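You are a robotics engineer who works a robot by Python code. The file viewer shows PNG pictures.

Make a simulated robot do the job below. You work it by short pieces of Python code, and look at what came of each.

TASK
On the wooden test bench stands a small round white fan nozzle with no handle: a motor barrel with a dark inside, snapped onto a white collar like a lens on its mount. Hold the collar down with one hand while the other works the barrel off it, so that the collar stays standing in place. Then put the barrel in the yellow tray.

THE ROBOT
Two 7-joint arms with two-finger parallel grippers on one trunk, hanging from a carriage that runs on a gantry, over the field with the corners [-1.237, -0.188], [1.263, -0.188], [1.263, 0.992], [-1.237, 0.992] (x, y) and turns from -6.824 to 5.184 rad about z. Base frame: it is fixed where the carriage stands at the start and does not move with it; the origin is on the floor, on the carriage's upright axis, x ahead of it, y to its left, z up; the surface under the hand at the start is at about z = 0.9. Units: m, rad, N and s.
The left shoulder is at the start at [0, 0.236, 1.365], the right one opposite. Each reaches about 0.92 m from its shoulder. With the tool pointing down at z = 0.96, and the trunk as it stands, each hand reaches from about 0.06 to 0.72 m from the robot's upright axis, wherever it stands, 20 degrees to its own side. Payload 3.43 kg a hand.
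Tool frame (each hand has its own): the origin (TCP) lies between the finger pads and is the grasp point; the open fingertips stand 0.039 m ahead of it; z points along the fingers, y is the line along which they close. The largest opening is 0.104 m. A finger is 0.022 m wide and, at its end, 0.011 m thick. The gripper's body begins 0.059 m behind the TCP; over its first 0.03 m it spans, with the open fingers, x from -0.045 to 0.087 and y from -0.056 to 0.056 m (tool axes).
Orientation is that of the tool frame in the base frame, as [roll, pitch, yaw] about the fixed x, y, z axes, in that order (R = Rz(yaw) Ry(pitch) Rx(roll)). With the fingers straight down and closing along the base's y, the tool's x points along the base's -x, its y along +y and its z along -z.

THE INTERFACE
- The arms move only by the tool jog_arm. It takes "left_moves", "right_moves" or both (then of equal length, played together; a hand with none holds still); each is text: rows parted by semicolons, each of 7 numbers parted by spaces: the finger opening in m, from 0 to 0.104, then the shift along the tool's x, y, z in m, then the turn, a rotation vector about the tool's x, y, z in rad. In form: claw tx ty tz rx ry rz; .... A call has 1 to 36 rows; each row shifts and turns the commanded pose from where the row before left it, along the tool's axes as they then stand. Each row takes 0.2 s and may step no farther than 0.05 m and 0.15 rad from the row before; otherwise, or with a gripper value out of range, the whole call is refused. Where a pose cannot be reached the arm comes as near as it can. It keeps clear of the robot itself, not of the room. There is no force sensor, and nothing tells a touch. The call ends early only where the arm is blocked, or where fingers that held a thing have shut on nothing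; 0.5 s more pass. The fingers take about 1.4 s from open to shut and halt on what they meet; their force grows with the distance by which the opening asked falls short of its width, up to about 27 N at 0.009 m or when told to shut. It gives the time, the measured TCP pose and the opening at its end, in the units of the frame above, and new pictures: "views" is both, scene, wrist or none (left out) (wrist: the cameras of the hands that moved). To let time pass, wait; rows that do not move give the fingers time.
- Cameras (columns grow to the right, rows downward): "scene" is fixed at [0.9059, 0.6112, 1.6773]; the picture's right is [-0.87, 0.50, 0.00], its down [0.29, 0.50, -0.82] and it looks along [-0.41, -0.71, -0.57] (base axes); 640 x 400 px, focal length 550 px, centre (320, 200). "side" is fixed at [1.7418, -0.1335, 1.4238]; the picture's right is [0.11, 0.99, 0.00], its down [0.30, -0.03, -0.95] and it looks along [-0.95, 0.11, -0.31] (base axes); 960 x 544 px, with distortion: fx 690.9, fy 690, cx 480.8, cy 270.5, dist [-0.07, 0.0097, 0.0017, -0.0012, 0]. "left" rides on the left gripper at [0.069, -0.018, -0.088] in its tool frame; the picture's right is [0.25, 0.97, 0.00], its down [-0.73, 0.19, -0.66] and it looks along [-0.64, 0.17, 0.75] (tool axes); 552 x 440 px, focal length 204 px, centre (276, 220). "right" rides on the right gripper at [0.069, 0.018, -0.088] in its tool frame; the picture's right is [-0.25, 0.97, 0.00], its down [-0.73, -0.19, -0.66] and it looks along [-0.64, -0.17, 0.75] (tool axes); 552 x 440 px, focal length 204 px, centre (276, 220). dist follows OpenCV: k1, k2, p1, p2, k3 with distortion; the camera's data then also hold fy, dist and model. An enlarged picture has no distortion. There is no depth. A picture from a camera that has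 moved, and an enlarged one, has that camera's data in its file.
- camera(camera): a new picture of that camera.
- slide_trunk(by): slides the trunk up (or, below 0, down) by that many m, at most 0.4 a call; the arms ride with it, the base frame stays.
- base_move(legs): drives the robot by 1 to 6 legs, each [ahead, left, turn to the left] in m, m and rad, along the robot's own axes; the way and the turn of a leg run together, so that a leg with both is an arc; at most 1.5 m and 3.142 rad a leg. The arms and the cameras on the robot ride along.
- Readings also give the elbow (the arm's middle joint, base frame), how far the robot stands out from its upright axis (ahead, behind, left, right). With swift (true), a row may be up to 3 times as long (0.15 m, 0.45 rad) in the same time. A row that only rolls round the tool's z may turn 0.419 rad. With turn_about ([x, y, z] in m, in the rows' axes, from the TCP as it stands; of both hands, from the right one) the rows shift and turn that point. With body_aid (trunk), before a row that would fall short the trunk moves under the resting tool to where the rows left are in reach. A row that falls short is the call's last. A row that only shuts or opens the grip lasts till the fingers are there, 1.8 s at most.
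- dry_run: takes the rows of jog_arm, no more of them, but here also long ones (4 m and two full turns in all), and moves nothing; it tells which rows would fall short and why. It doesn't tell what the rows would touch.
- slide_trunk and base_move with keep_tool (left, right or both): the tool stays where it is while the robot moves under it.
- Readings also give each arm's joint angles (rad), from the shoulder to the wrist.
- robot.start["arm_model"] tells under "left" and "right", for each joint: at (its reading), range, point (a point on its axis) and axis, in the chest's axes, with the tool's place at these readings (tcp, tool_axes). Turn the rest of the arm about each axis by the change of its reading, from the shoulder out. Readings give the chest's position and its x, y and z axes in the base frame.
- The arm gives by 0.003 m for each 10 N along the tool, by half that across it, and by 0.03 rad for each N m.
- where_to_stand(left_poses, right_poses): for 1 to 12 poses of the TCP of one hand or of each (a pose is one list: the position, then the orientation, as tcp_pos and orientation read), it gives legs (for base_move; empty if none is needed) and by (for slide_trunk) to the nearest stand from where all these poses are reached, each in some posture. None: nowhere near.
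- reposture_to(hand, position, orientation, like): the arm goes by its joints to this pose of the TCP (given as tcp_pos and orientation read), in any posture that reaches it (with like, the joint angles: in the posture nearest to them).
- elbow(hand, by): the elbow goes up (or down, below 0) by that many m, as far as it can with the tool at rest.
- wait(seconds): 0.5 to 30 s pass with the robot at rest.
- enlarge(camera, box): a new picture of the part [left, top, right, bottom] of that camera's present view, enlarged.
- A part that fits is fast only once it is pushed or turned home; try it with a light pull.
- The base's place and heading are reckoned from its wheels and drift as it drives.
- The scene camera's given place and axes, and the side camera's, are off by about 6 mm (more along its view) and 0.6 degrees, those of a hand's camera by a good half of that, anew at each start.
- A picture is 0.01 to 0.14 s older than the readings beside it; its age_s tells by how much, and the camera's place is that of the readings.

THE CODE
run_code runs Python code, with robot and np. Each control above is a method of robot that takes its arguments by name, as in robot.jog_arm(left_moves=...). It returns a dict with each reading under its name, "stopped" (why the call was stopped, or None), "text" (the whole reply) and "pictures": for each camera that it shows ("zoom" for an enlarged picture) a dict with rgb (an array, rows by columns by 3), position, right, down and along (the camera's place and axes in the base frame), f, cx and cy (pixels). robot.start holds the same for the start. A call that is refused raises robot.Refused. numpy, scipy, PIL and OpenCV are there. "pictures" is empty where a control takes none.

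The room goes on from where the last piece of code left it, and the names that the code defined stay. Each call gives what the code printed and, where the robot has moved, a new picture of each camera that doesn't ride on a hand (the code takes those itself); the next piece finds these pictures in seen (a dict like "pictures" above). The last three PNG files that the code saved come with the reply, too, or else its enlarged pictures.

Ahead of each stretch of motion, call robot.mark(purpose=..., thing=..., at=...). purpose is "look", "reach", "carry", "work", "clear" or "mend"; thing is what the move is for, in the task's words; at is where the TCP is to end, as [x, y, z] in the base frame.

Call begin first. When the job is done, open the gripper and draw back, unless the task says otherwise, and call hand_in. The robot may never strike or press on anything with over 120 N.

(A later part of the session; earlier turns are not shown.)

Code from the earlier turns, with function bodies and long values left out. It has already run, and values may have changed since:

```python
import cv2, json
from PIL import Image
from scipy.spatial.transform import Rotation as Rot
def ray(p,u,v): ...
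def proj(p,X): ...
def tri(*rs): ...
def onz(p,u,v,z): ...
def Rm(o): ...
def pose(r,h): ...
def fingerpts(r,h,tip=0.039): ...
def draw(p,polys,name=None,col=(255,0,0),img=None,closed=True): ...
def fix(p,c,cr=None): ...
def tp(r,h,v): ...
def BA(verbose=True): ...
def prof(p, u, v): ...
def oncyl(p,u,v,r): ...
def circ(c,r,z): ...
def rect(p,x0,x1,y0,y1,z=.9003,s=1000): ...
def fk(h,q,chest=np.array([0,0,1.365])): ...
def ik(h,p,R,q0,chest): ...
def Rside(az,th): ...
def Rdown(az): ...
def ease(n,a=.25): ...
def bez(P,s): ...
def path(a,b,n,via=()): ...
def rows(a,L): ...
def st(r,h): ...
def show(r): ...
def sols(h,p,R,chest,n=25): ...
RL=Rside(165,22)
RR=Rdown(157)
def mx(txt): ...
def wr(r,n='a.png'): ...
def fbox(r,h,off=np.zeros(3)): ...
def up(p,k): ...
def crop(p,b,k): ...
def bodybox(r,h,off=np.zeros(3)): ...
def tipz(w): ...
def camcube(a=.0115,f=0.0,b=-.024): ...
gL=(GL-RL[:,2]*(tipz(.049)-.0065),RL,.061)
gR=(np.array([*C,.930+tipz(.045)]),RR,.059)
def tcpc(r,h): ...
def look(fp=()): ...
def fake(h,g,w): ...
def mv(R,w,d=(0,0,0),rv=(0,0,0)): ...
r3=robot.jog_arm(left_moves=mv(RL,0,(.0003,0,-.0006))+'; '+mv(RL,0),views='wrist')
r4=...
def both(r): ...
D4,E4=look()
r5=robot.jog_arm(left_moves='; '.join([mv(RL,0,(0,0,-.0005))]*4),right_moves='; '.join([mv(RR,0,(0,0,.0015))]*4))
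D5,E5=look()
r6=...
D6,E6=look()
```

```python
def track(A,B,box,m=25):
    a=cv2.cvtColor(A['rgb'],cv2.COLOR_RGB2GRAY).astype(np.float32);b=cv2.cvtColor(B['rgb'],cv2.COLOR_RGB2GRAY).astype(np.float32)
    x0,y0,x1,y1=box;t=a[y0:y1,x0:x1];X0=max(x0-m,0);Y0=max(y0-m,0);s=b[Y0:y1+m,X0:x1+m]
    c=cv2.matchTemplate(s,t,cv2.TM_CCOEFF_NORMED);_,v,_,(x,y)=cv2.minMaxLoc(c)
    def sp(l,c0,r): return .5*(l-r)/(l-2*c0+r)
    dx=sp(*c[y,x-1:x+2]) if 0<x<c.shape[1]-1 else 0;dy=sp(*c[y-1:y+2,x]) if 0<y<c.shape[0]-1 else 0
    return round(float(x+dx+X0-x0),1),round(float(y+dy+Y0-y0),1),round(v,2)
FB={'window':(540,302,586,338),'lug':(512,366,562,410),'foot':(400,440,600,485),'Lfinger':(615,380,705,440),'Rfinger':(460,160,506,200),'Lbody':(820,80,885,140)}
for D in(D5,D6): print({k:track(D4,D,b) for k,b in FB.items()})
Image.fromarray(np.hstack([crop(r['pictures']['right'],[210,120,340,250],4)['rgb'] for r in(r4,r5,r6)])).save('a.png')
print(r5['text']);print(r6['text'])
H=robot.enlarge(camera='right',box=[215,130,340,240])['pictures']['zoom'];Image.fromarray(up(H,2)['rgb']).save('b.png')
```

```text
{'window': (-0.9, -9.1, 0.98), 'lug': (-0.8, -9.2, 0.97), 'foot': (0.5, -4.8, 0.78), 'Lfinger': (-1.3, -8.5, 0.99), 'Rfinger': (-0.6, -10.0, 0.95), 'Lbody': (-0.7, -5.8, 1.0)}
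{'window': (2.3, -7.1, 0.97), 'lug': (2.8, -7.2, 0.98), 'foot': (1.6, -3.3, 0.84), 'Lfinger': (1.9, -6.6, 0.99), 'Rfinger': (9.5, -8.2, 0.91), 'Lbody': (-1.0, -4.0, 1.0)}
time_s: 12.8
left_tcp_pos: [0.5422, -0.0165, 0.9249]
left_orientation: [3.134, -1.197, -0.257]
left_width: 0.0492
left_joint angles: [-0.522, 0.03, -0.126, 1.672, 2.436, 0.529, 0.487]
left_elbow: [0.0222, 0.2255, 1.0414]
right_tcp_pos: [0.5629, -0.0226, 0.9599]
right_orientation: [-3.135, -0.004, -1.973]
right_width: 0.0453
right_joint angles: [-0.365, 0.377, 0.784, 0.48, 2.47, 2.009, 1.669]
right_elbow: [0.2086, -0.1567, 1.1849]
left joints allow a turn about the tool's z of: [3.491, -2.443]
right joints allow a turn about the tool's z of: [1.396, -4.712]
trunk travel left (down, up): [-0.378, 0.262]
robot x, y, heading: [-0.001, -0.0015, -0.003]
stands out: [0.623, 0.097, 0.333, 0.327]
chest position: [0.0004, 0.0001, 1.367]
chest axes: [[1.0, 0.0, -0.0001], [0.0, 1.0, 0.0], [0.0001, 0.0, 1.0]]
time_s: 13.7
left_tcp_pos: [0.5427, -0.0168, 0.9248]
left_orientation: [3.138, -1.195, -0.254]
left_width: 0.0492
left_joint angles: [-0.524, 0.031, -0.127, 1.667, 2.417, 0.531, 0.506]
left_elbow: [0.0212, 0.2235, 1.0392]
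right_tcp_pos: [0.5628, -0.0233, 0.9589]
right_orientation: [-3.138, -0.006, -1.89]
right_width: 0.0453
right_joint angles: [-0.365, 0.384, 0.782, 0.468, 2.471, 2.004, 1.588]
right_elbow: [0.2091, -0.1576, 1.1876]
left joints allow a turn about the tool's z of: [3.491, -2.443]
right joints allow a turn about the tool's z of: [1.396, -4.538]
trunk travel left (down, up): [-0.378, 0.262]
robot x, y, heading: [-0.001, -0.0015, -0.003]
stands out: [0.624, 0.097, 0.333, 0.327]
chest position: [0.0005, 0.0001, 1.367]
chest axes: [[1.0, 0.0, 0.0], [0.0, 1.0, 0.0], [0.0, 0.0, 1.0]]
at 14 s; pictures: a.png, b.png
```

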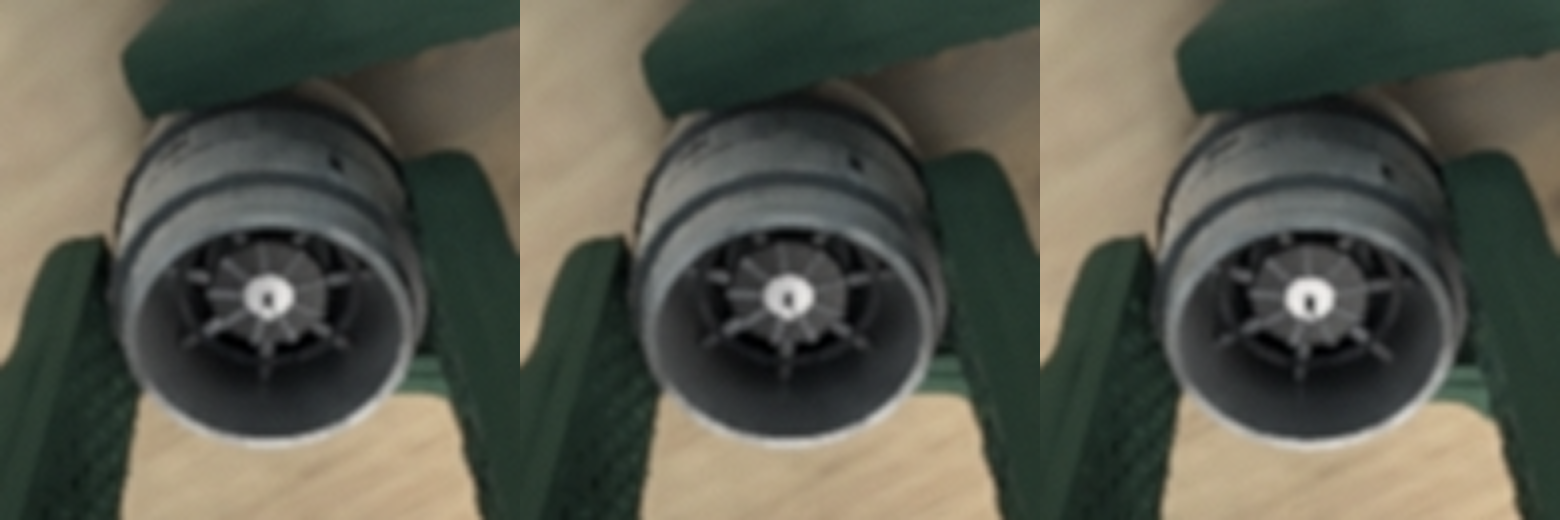

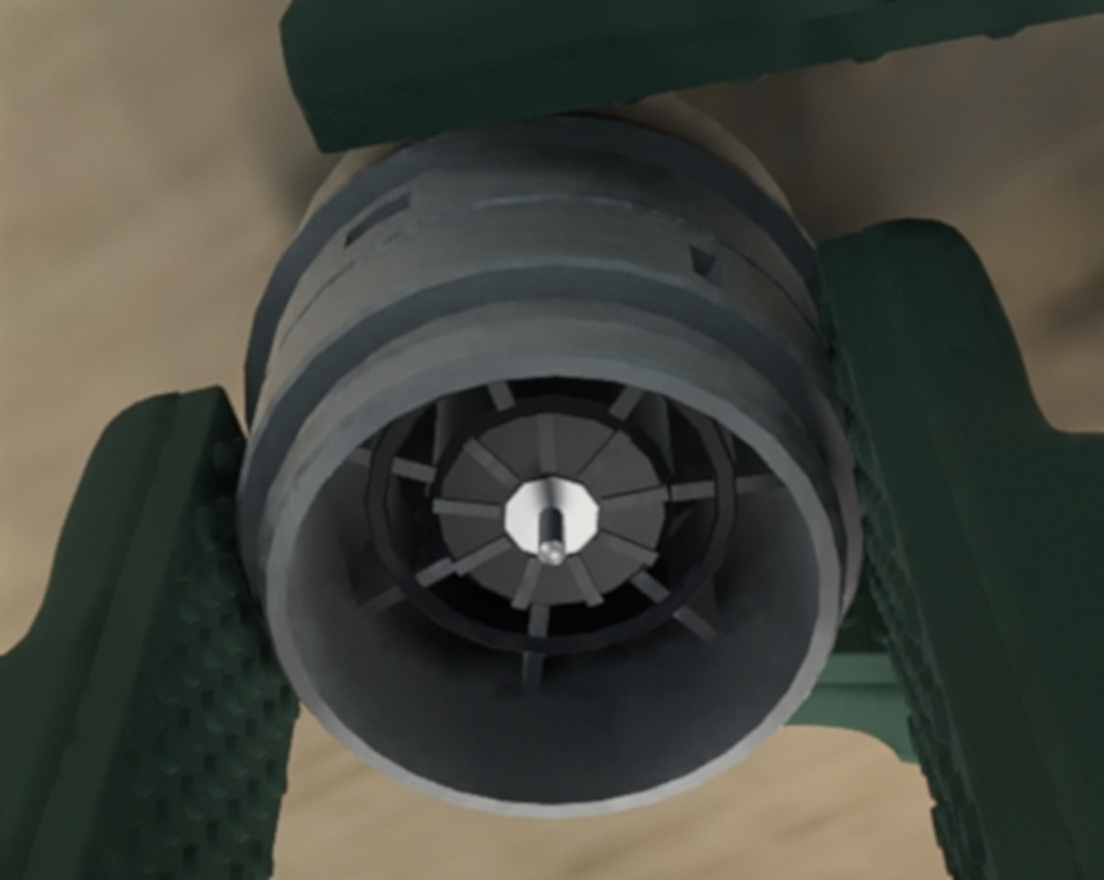

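```python
robot.mark(purpose='work',thing='work the motor barrel off the collar',at=[.5637,-.0222,.958])
r7=robot.jog_arm(left_moves='; '.join([mv(RL,0,(0,0,-.0002))]*4),right_moves='; '.join([mv(RR,0,(0,0,-.0003),(0,0,-.035))]*4));show(r7)
both(r7);D7,E7=look();print({k:track(D4,D7,b) for k,b in FB.items()})
```

```text
stopped None t 14.8 chest [0.0008, 0.0001, 1.3671]
left [0.5429, -0.0171, 0.9244] [3.136, -1.195, -0.266] 0.0496 [-0.517, 0.03, -0.127, 1.667, 2.456, 0.513, 0.475] [0.0221, 0.2242, 1.0406]
right [0.5629, -0.0237, 0.9591] [-3.139, -0.006, -2.005] 0.0453 [-0.365, 0.387, 0.768, 0.483, 2.466, 2.014, 1.7] [0.2107, -0.1552, 1.1844]
[(array([ 0.5428, -0.0164,  0.9231]), array([-0.005, -0.011, -0.007])), (array([ 0.5635, -0.0231,  0.9586]), array([-0.007,  0.001, -0.032]))]
{'window': (-13.9, -0.0, 0.92), 'lug': (-4.5, -0.2, 0.97), 'foot': (-2.9, -0.0, 0.99), 'Lfinger': (-3.2, 0.9, 1.0), 'Rfinger': (-9.1, -6.4, 0.95), 'Lbody': (1.3, 3.9, 1.0)}
at 15 s; pictures: scene, side, b.png, c.png
```

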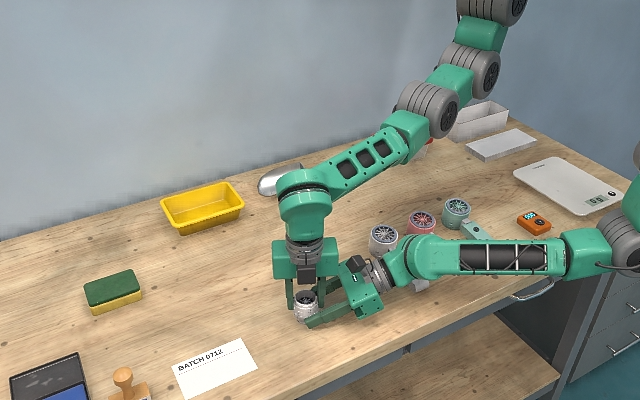

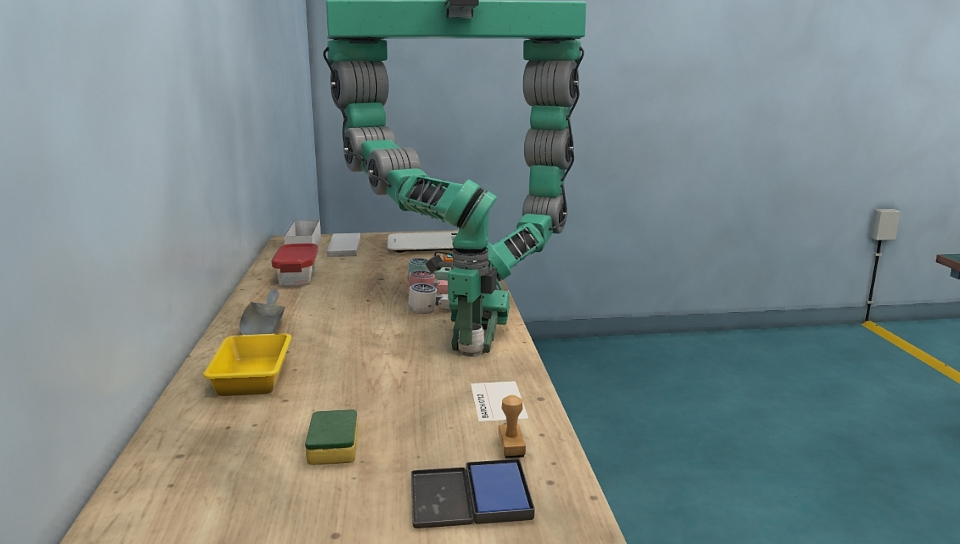

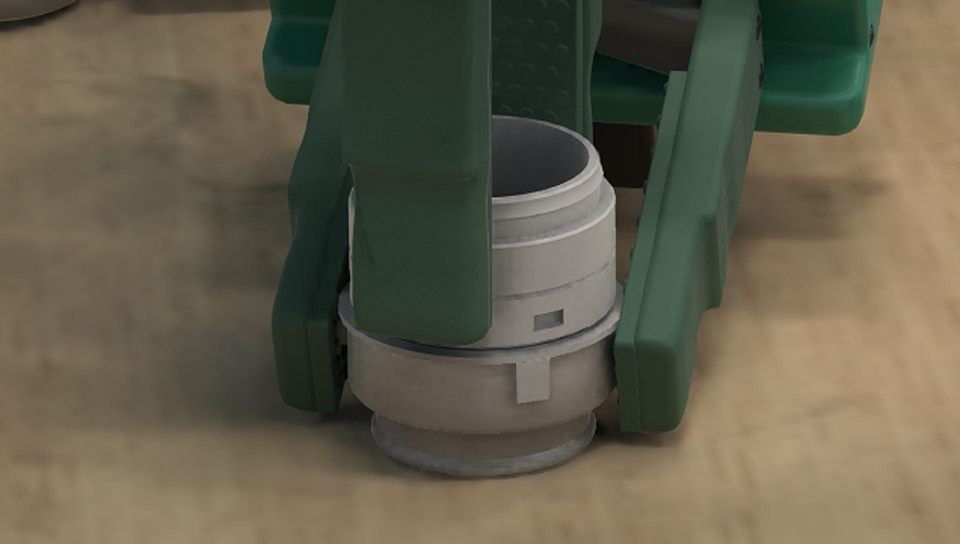

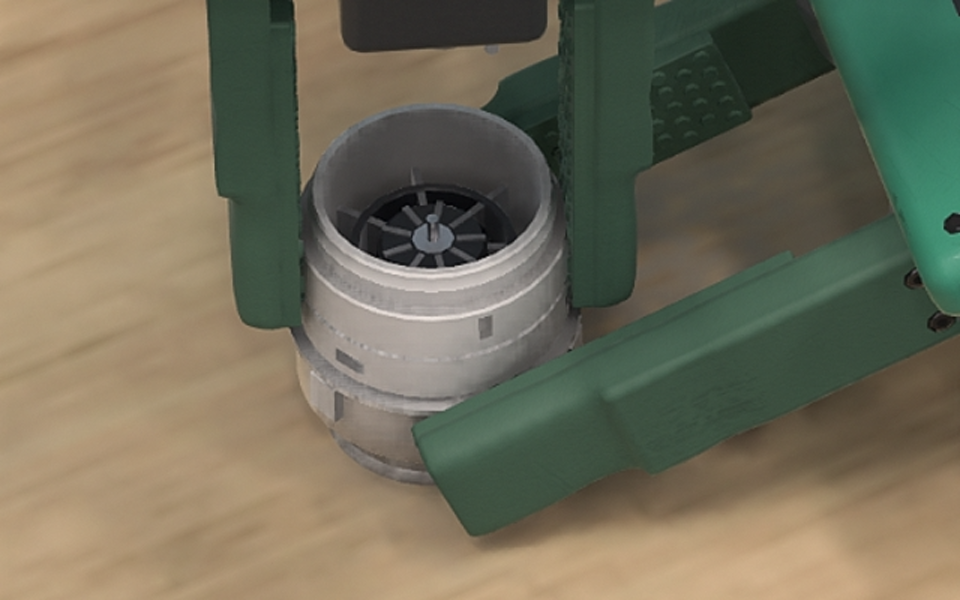

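```python
robot.mark(purpose='work',thing='turn the motor barrel off the collar',at=[.5637,-.0222,.958])
r8=robot.jog_arm(right_moves='; '.join([mv(RR,0,(0,0,0),(0,0,-.044))]*5));show(r8)
both(r8);wr(r8);D8,E8=look();print({k:track(D4,D8,b,50) for k,b in FB.items()})
```

```text
stopped None t 16.1 chest [0.0007, 0.0002, 1.3671]
left [0.5431, -0.0171, 0.9243] [3.135, -1.201, -0.264] 0.0496 [-0.517, 0.03, -0.127, 1.667, 2.456, 0.51, 0.476] [0.0221, 0.2242, 1.0406]
right [0.5624, -0.0228, 0.961] [-3.135, -0.004, -2.228] 0.0453 [-0.365, 0.384, 0.747, 0.522, 2.457, 2.026, 1.916] [0.2067, -0.159, 1.1797]
[(array([ 0.5429, -0.0164,  0.9231]), array([-0.005, -0.012, -0.008])), (array([ 0.5632, -0.0239,  0.959 ]), array([-0.005, -0.004, -0.254]))]
{'window': (-38.3, 0.8, 0.81), 'lug': (-4.7, 0.8, 0.98), 'foot': (-1.8, -0.0, 0.96), 'Lfinger': (-3.1, 1.4, 1.0), 'Rfinger': (-40.1, -7.4, 0.71), 'Lbody': (1.6, 5.0, 1.0)}
at 16 s; pictures: scene, side, a.png, b.png, c.png
```

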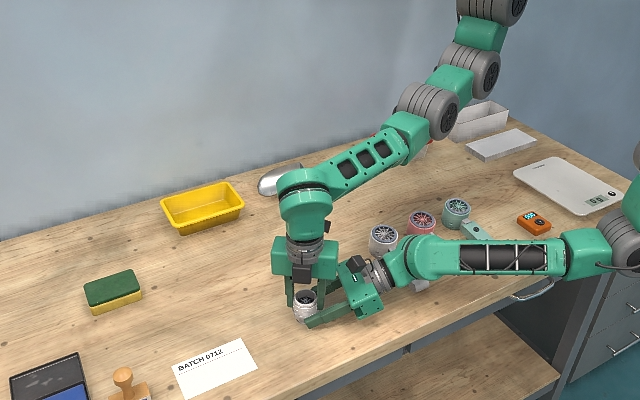

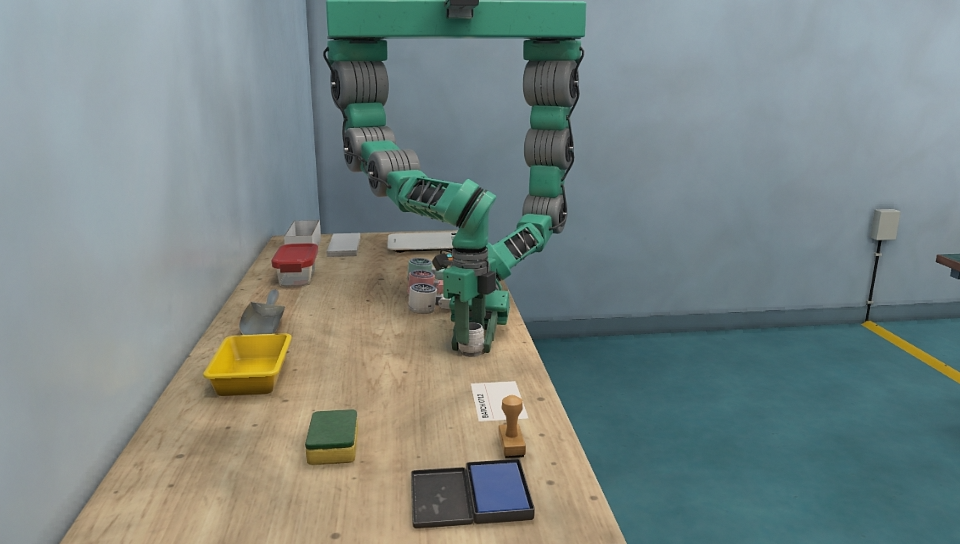

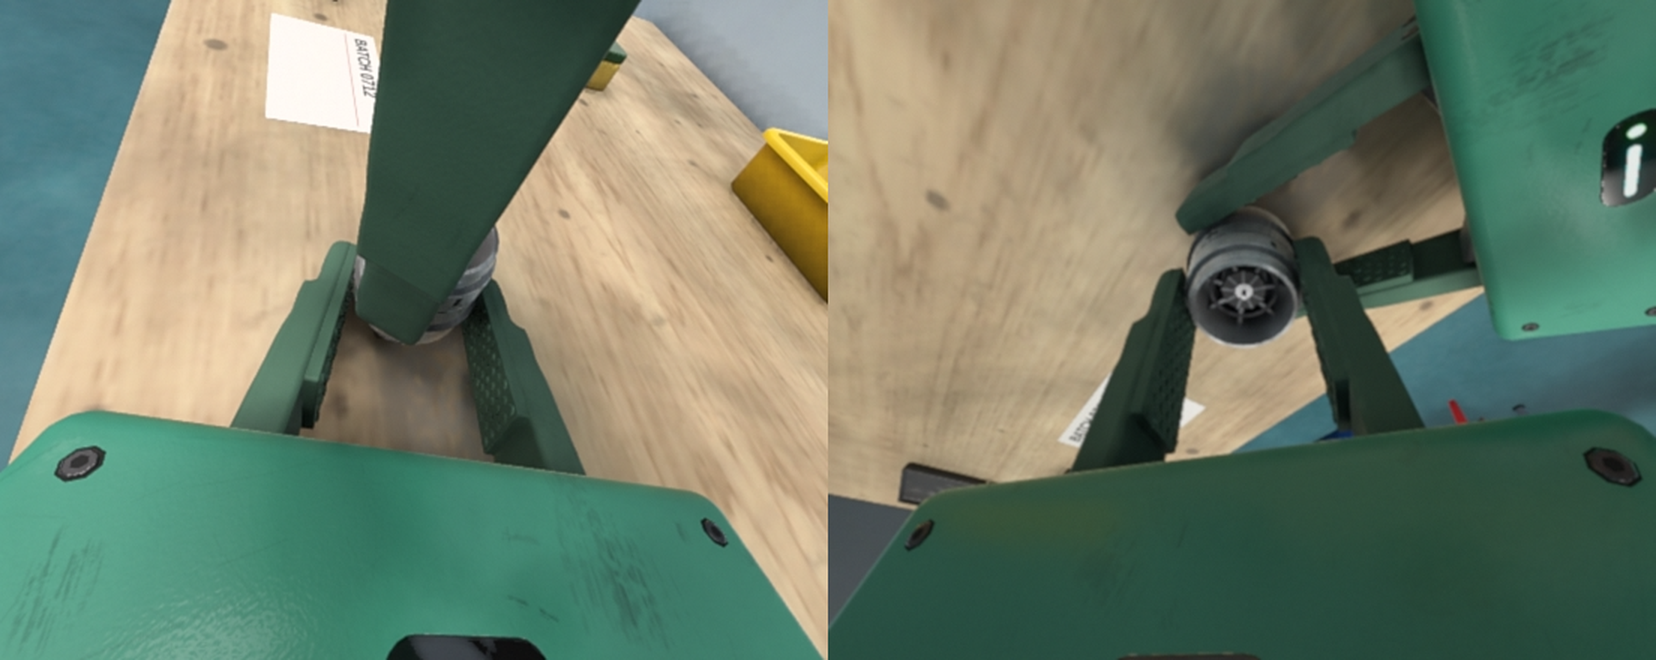

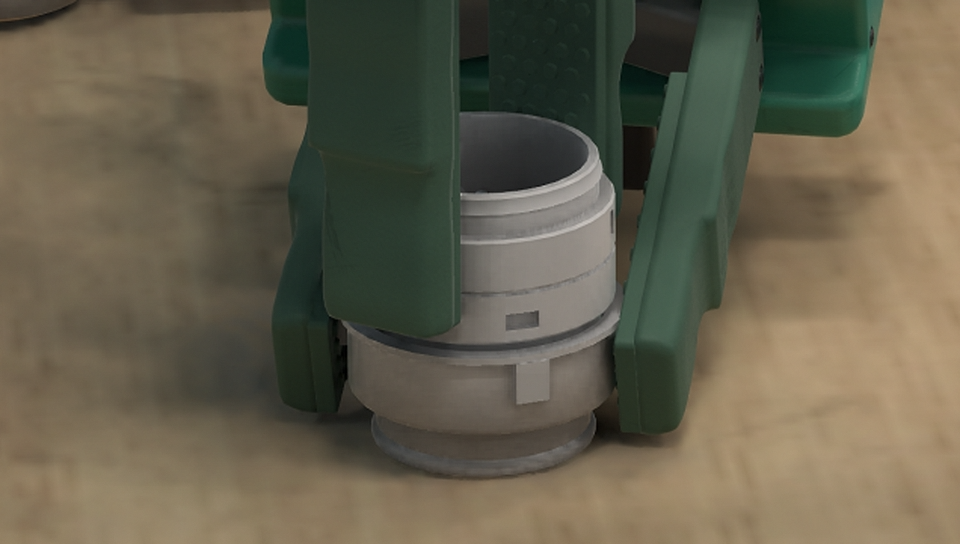

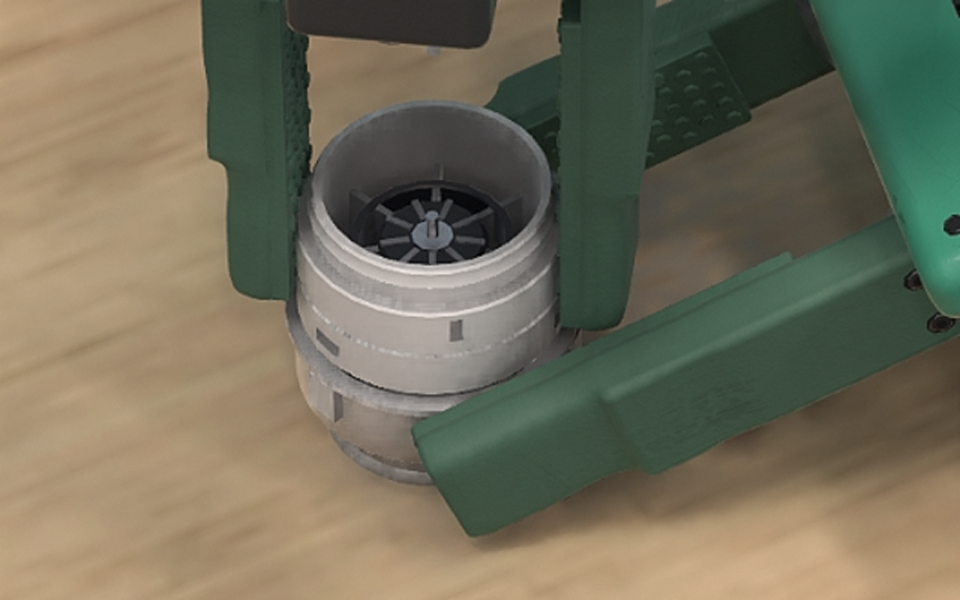

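```python
robot.mark(purpose='work',thing='lift the motor barrel off the collar',at=[.563,-.023,.967])
r9=robot.jog_arm(right_moves='; '.join([mv(RR,0,(0,0,.0016))]*4));show(r9)
both(r9);D9,E9=look();print({k:track(D8,D9,b,50) for k,b in FB.items()})
```

```text
stopped None t 17.2 chest [0.0005, 0.0001, 1.367]
left [0.5438, -0.0169, 0.9252] [3.136, -1.201, -0.265] 0.0496 [-0.518, 0.03, -0.127, 1.67, 2.449, 0.513, 0.482] [0.0221, 0.2242, 1.0406]
right [0.5627, -0.0235, 0.9613] [-3.134, -0.004, -2.232] 0.0453 [-0.365, 0.38, 0.75, 0.524, 2.452, 2.033, 1.916] [0.2067, -0.159, 1.1797]
[(array([ 0.5425, -0.0175,  0.9247]), array([-0.005, -0.013, -0.009])), (array([ 0.5633, -0.0245,  0.9618]), array([-0.007, -0.005, -0.259]))]
{'window': (-0.3, -6.1, 1.0), 'lug': (-0.8, -5.8, 0.97), 'foot': (-1.3, -3.2, 0.88), 'Lfinger': (-1.3, -5.4, 1.0), 'Rfinger': (1.9, -6.6, 0.98), 'Lbody': (-1.8, -3.9, 1.0)}
at 17 s; pictures: scene, side, b.png, c.png
```

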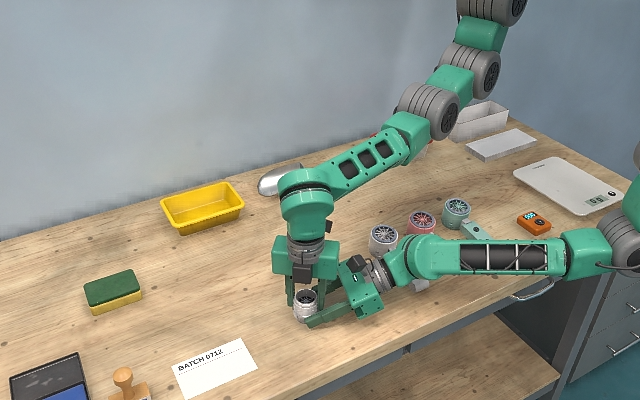

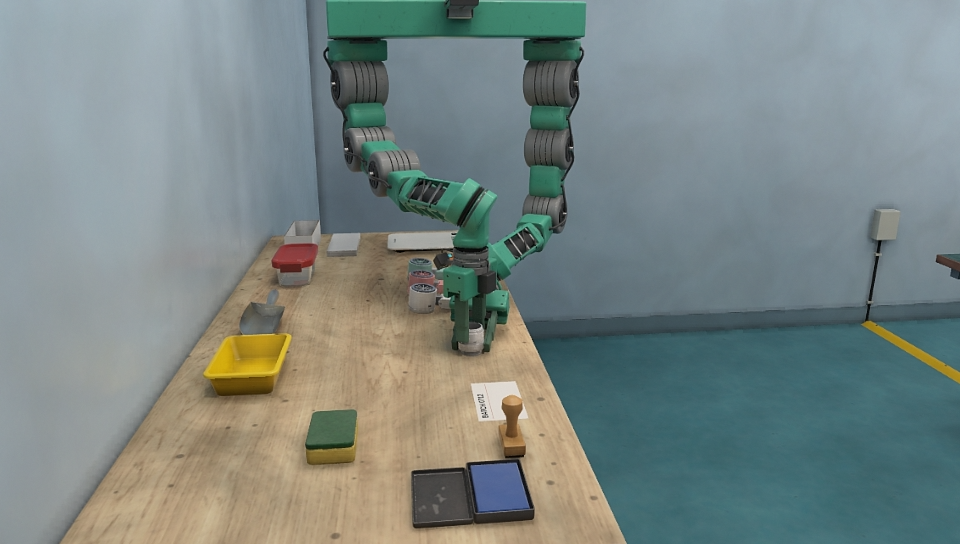

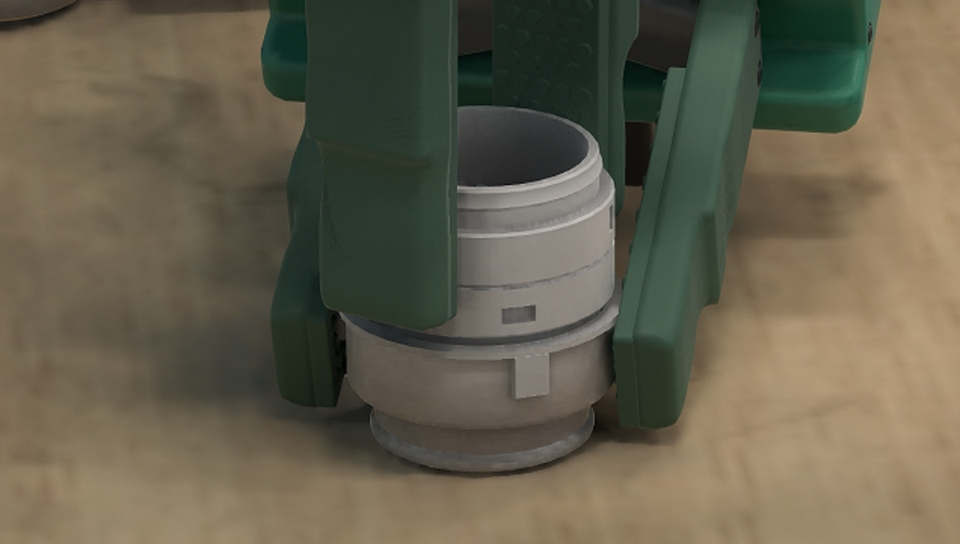

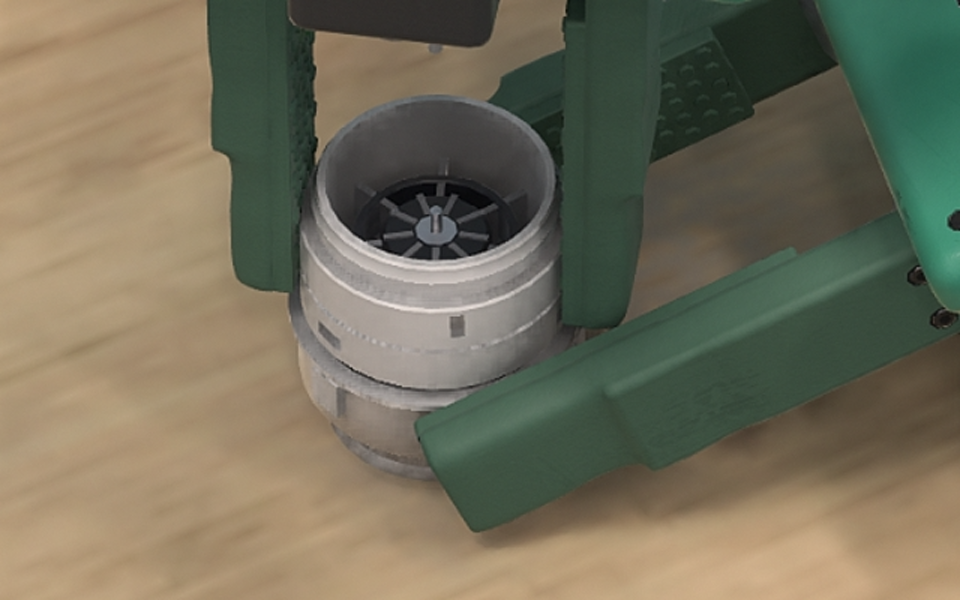

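```python
robot.mark(purpose='work',thing='new grip on the motor barrel to turn it farther',at=[.5635,-.0225,.959])
Rc=Rdown(157-np.degrees(.27))
t=[mv(Rc,0,(0,0,-.0033),(0,0,.007))]*2+[mv(Rc,.051)]
a=(np.zeros(3),Rdown(157-np.degrees(.256)),.051);b=(np.array([0,.0005,0]),Rdown(184.5),.051)
t.append(rows(a,path(a,b,7)))
t+=[mv(Rc,0)]*2
r10=robot.jog_arm(right_moves='; '.join(t));show(r10)
both(r10);wr(r10);D10,E10=look();print({k:track(D8,D10,b,50) for k,b in {**FB,'window':(498,304,546,338)}.items()})
```

```text
stopped None t 21.7 chest [0.0007, 0.0, 1.3652]
left [0.5439, -0.0162, 0.9229] [3.135, -1.201, -0.258] 0.0496 [-0.522, 0.033, -0.133, 1.67, 2.428, 0.52, 0.501] [0.0249, 0.2239, 1.0387]
right [0.5637, -0.0211, 0.959] [-3.136, -0.001, -1.49] 0.0456 [-0.363, 0.374, 0.834, 0.414, 2.491, 1.979, 1.204] [0.2084, -0.1569, 1.1936]
[(array([ 0.5431, -0.0166,  0.9231]), array([-0.006, -0.012,  0.001])), (array([ 0.5641, -0.0227,  0.9588]), array([-0.001, -0.003,  0.482]))]
{'window': (-28.2, 29.3, 0.51), 'lug': (1.9, -0.0, 0.89), 'foot': (1.1, 0.3, 0.94), 'Lfinger': (1.2, -0.2, 0.99), 'Rfinger': (27.1, 3.9, 0.68), 'Lbody': (-3.6, 0.3, 1.0)}
at 22 s; pictures: scene, side, a.png, b.png, c.png
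```

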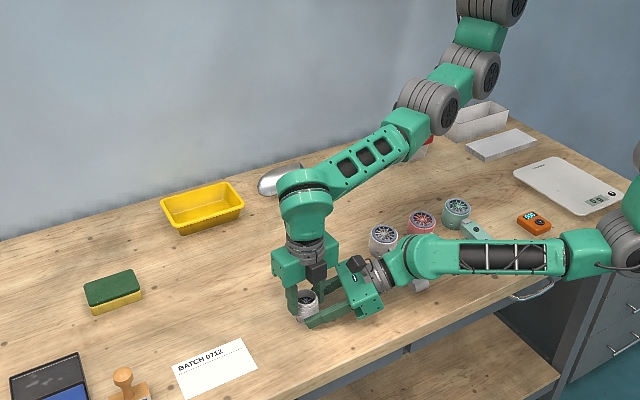

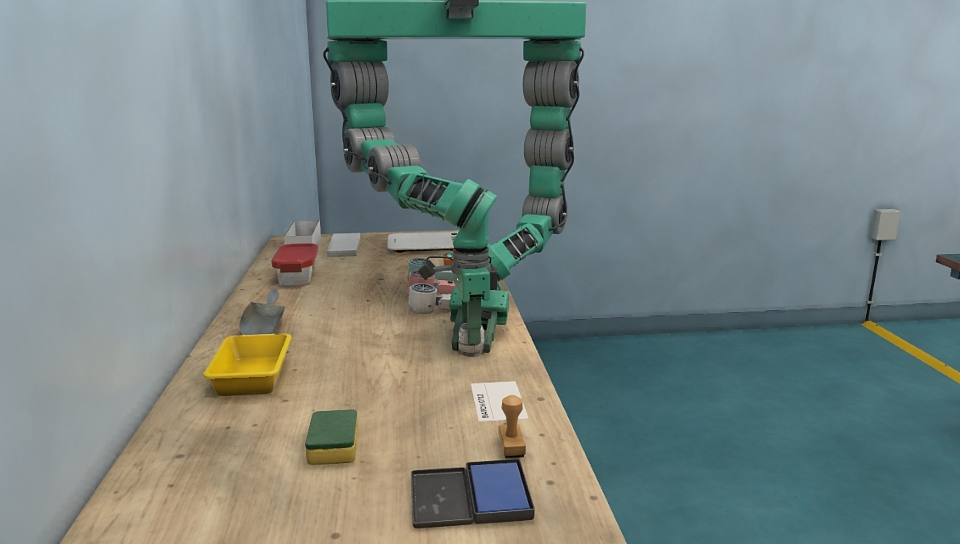

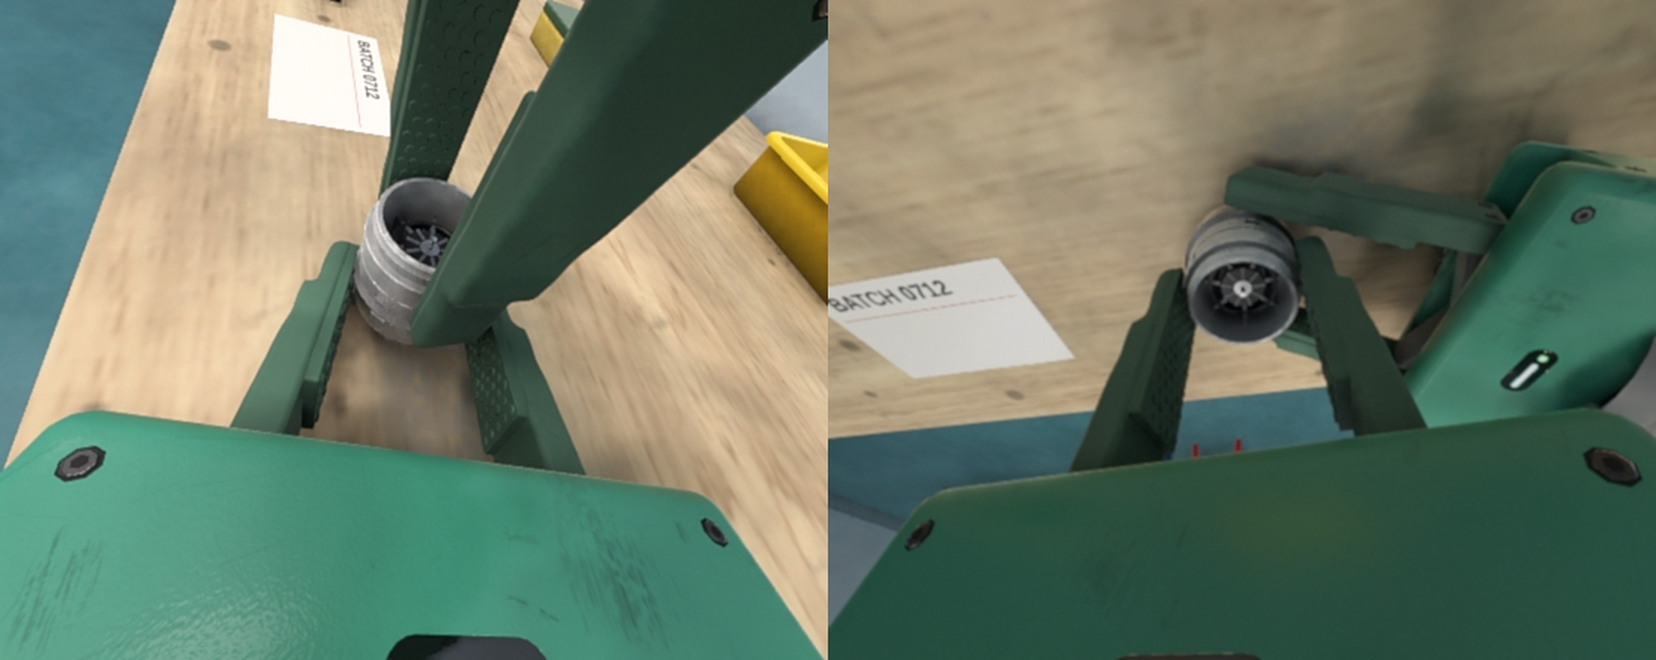

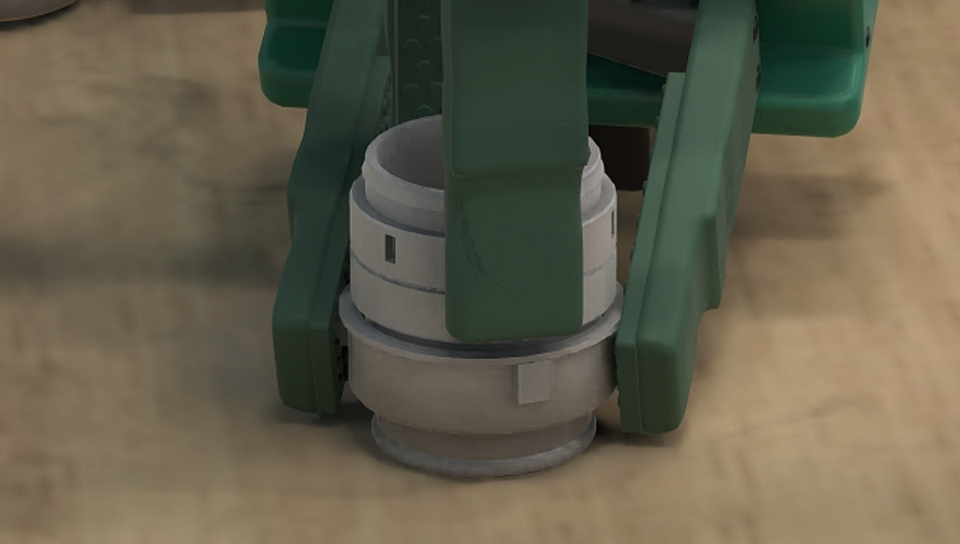

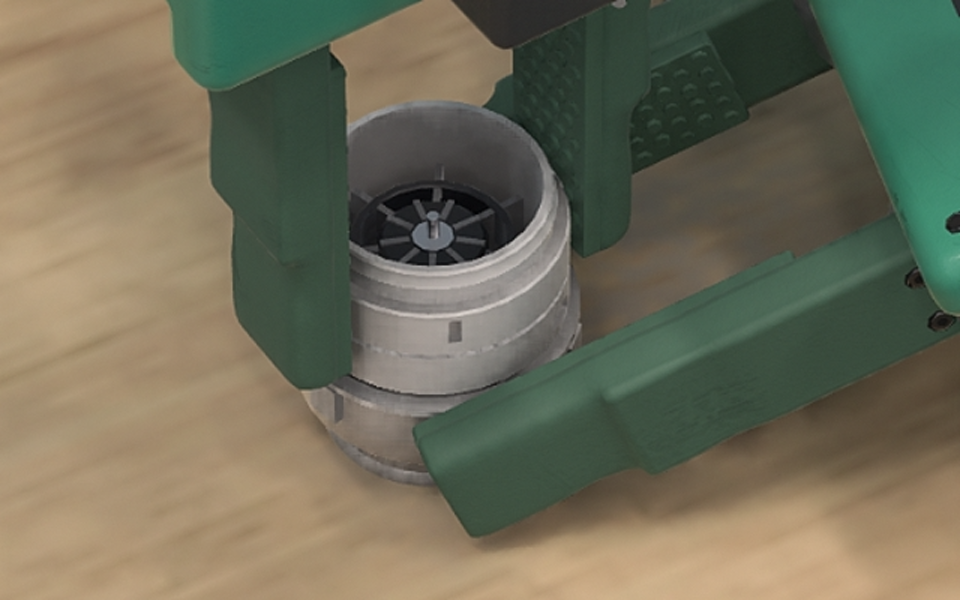

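```python
robot.mark(purpose='work',thing='turn the motor barrel off the collar',at=[.5637,-.0222,.9635])
a=(np.zeros(3),Rdown(184.5),0);b=(np.array([0,0,.005]),Rdown(161.5),0)
r11=robot.jog_arm(right_moves=rows(a,path(a,b,8)));show(r11)
both(r11);wr(r11);D11,E11=look();print({k:track(D10,D11,b,30) for k,b in FB.items()})
```

```text
stopped None t 23.9 chest [0.0005, 0.0001, 1.3653]
left [0.5427, -0.018, 0.9216] [3.133, -1.198, -0.263] 0.0496 [-0.52, 0.03, -0.131, 1.672, 2.449, 0.517, 0.48] [0.0249, 0.2239, 1.0387]
right [0.5623, -0.0218, 0.9615] [-3.139, 0.004, -1.89] 0.0446 [-0.363, 0.372, 0.798, 0.476, 2.473, 2.012, 1.585] [0.2057, -0.155, 1.187]
[(array([ 0.5413, -0.0176,  0.9238]), array([-0.007, -0.009, -0.01 ])), (array([ 0.5627, -0.0219,  0.9621]), array([ 0.003, -0.005,  0.082]))]
{'window': (-19.4, -28.0, 0.32), 'lug': (-9.1, -2.7, 0.93), 'foot': (-7.9, -3.3, 0.93), 'Lfinger': (-8.1, -2.4, 0.99), 'Rfinger': (-22.9, -21.6, 0.7), 'Lbody': (-3.5, -1.8, 1.0)}
at 24 s; pictures: scene, side, a.png, b.png, c.png
```

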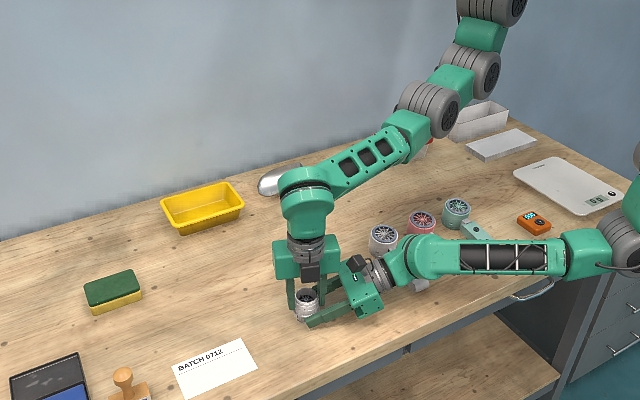

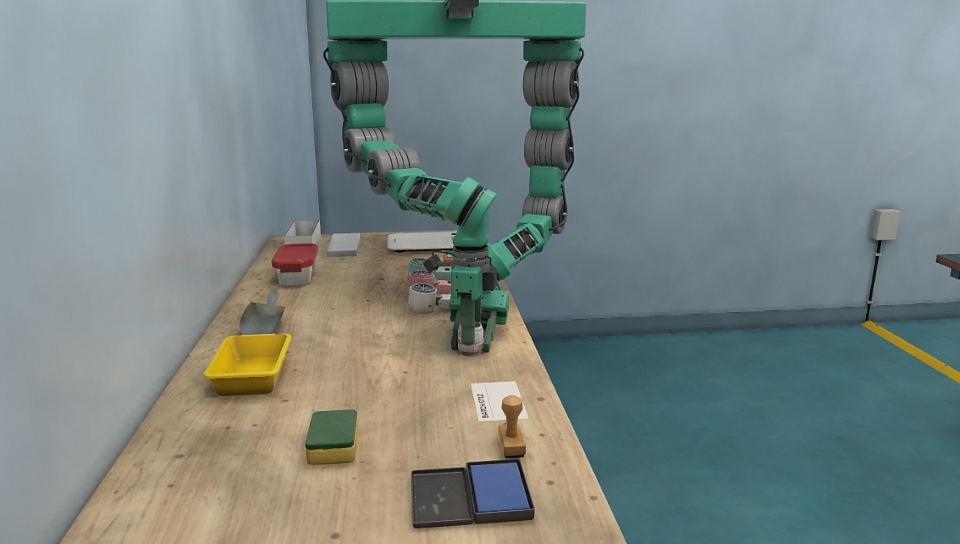

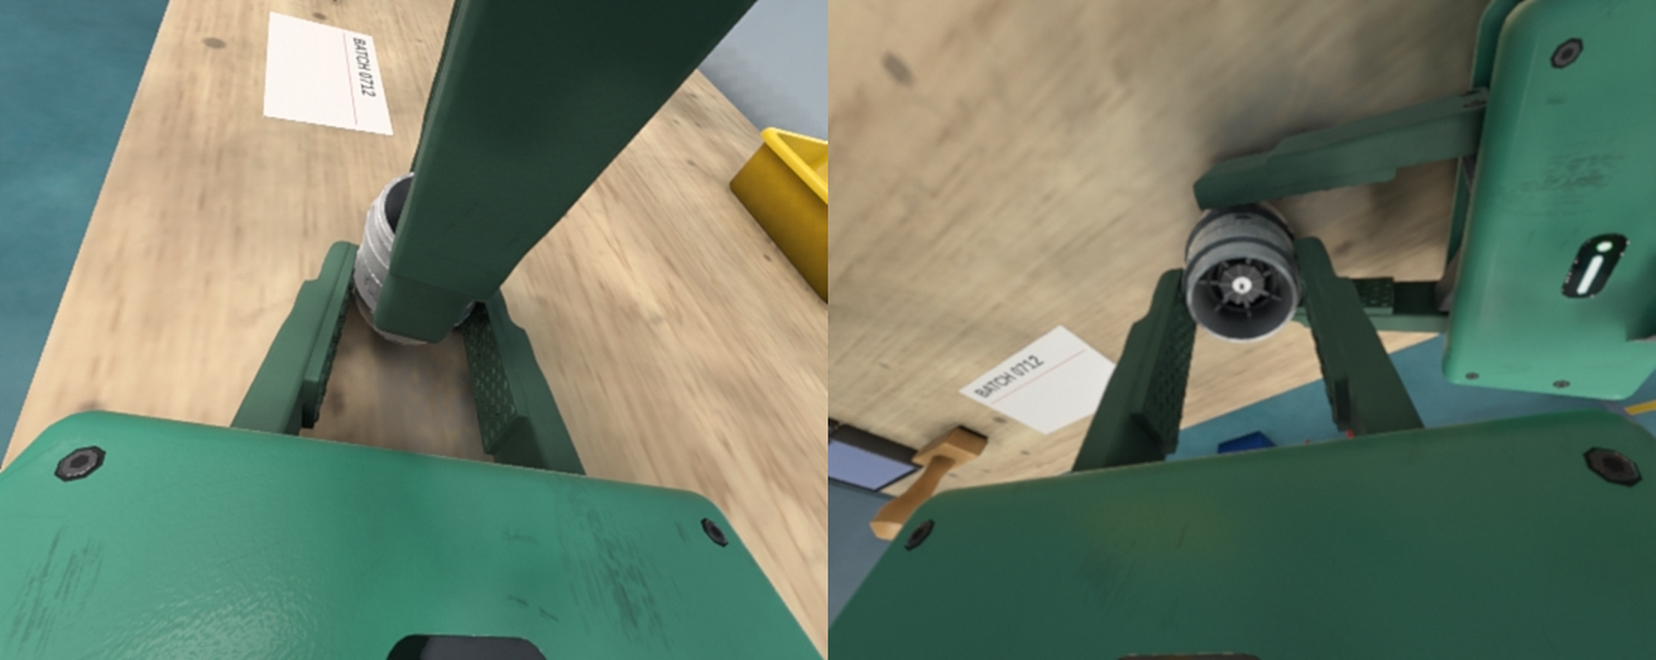

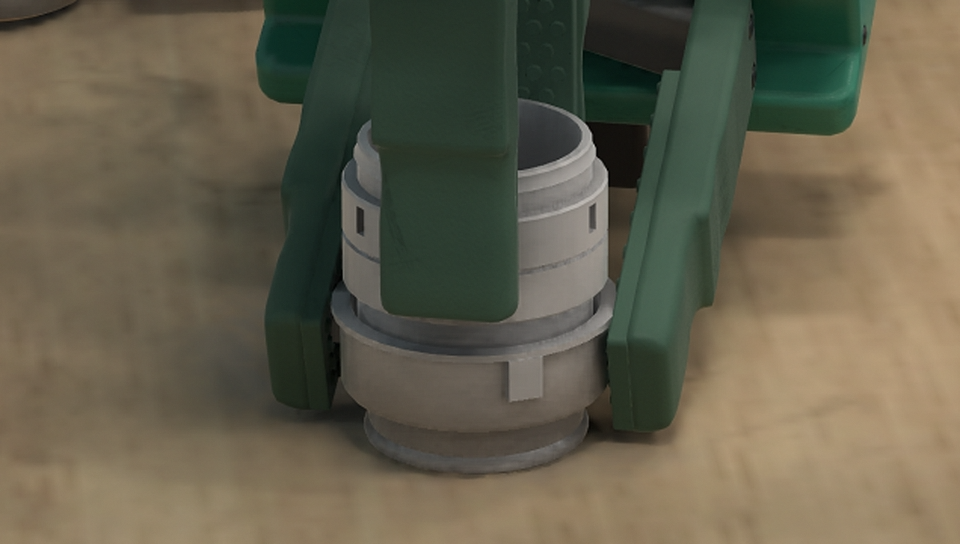

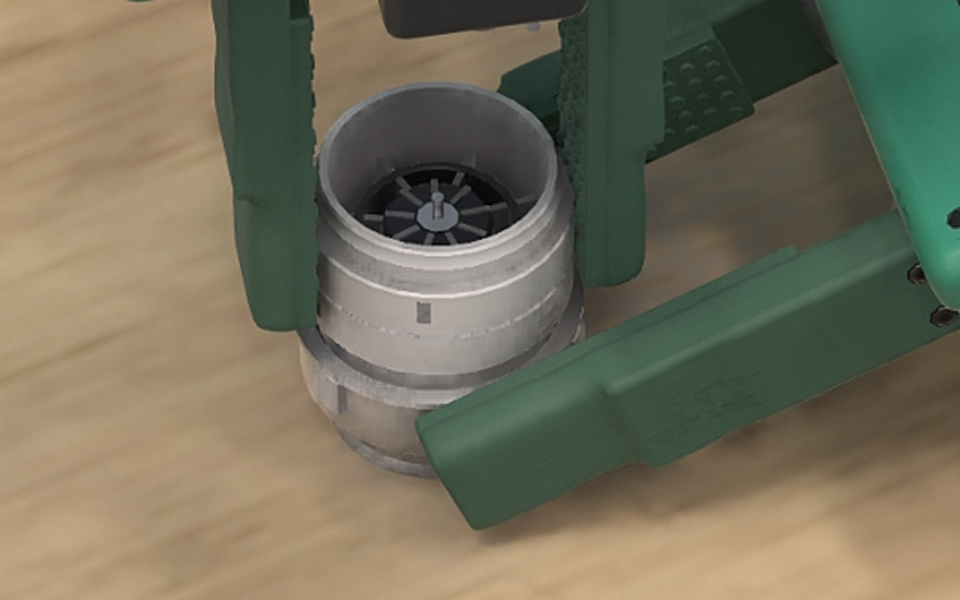

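```python
robot.mark(purpose='work',thing='lift the motor barrel off the collar',at=[.563,-.022,.972])
a=(np.zeros(3),Rdown(161.5),0);b=(np.array([0,0,.008]),Rdown(162),0)
r12=robot.jog_arm(right_moves=rows(a,path(a,b,4)));show(r12)
both(r12);D12,E12=look();print({k:track(D10,D12,b,30) for k,b in FB.items()})
```

```text
stopped None t 25.1 chest [0.0005, 0.0, 1.3653]
left [0.5432, -0.0178, 0.9233] [3.134, -1.199, -0.256] 0.0496 [-0.522, 0.033, -0.131, 1.669, 2.435, 0.52, 0.494] [0.024, 0.2232, 1.0382]
right [0.5623, -0.0223, 0.9741] [-3.139, 0.002, -1.887] 0.0446 [-0.363, 0.367, 0.82, 0.478, 2.457, 2.044, 1.566] [0.2076, -0.1566, 1.1874]
[(array([ 0.543 , -0.0182,  0.9228]), array([-0.006, -0.012, -0.004])), (array([ 0.5629, -0.0233,  0.973 ]), array([ 0.003, -0.001,  0.085]))]
{'window': (22.1, -14.2, 0.66), 'lug': (-3.9, 0.3, 0.9), 'foot': (-3.5, -0.3, 0.94), 'Lfinger': (-3.5, -0.1, 0.99), 'Rfinger': (30.0, -30.0, 0.27), 'Lbody': (-2.4, -0.3, 1.0)}
at 25 s; pictures: scene, side, b.png, c.png
```

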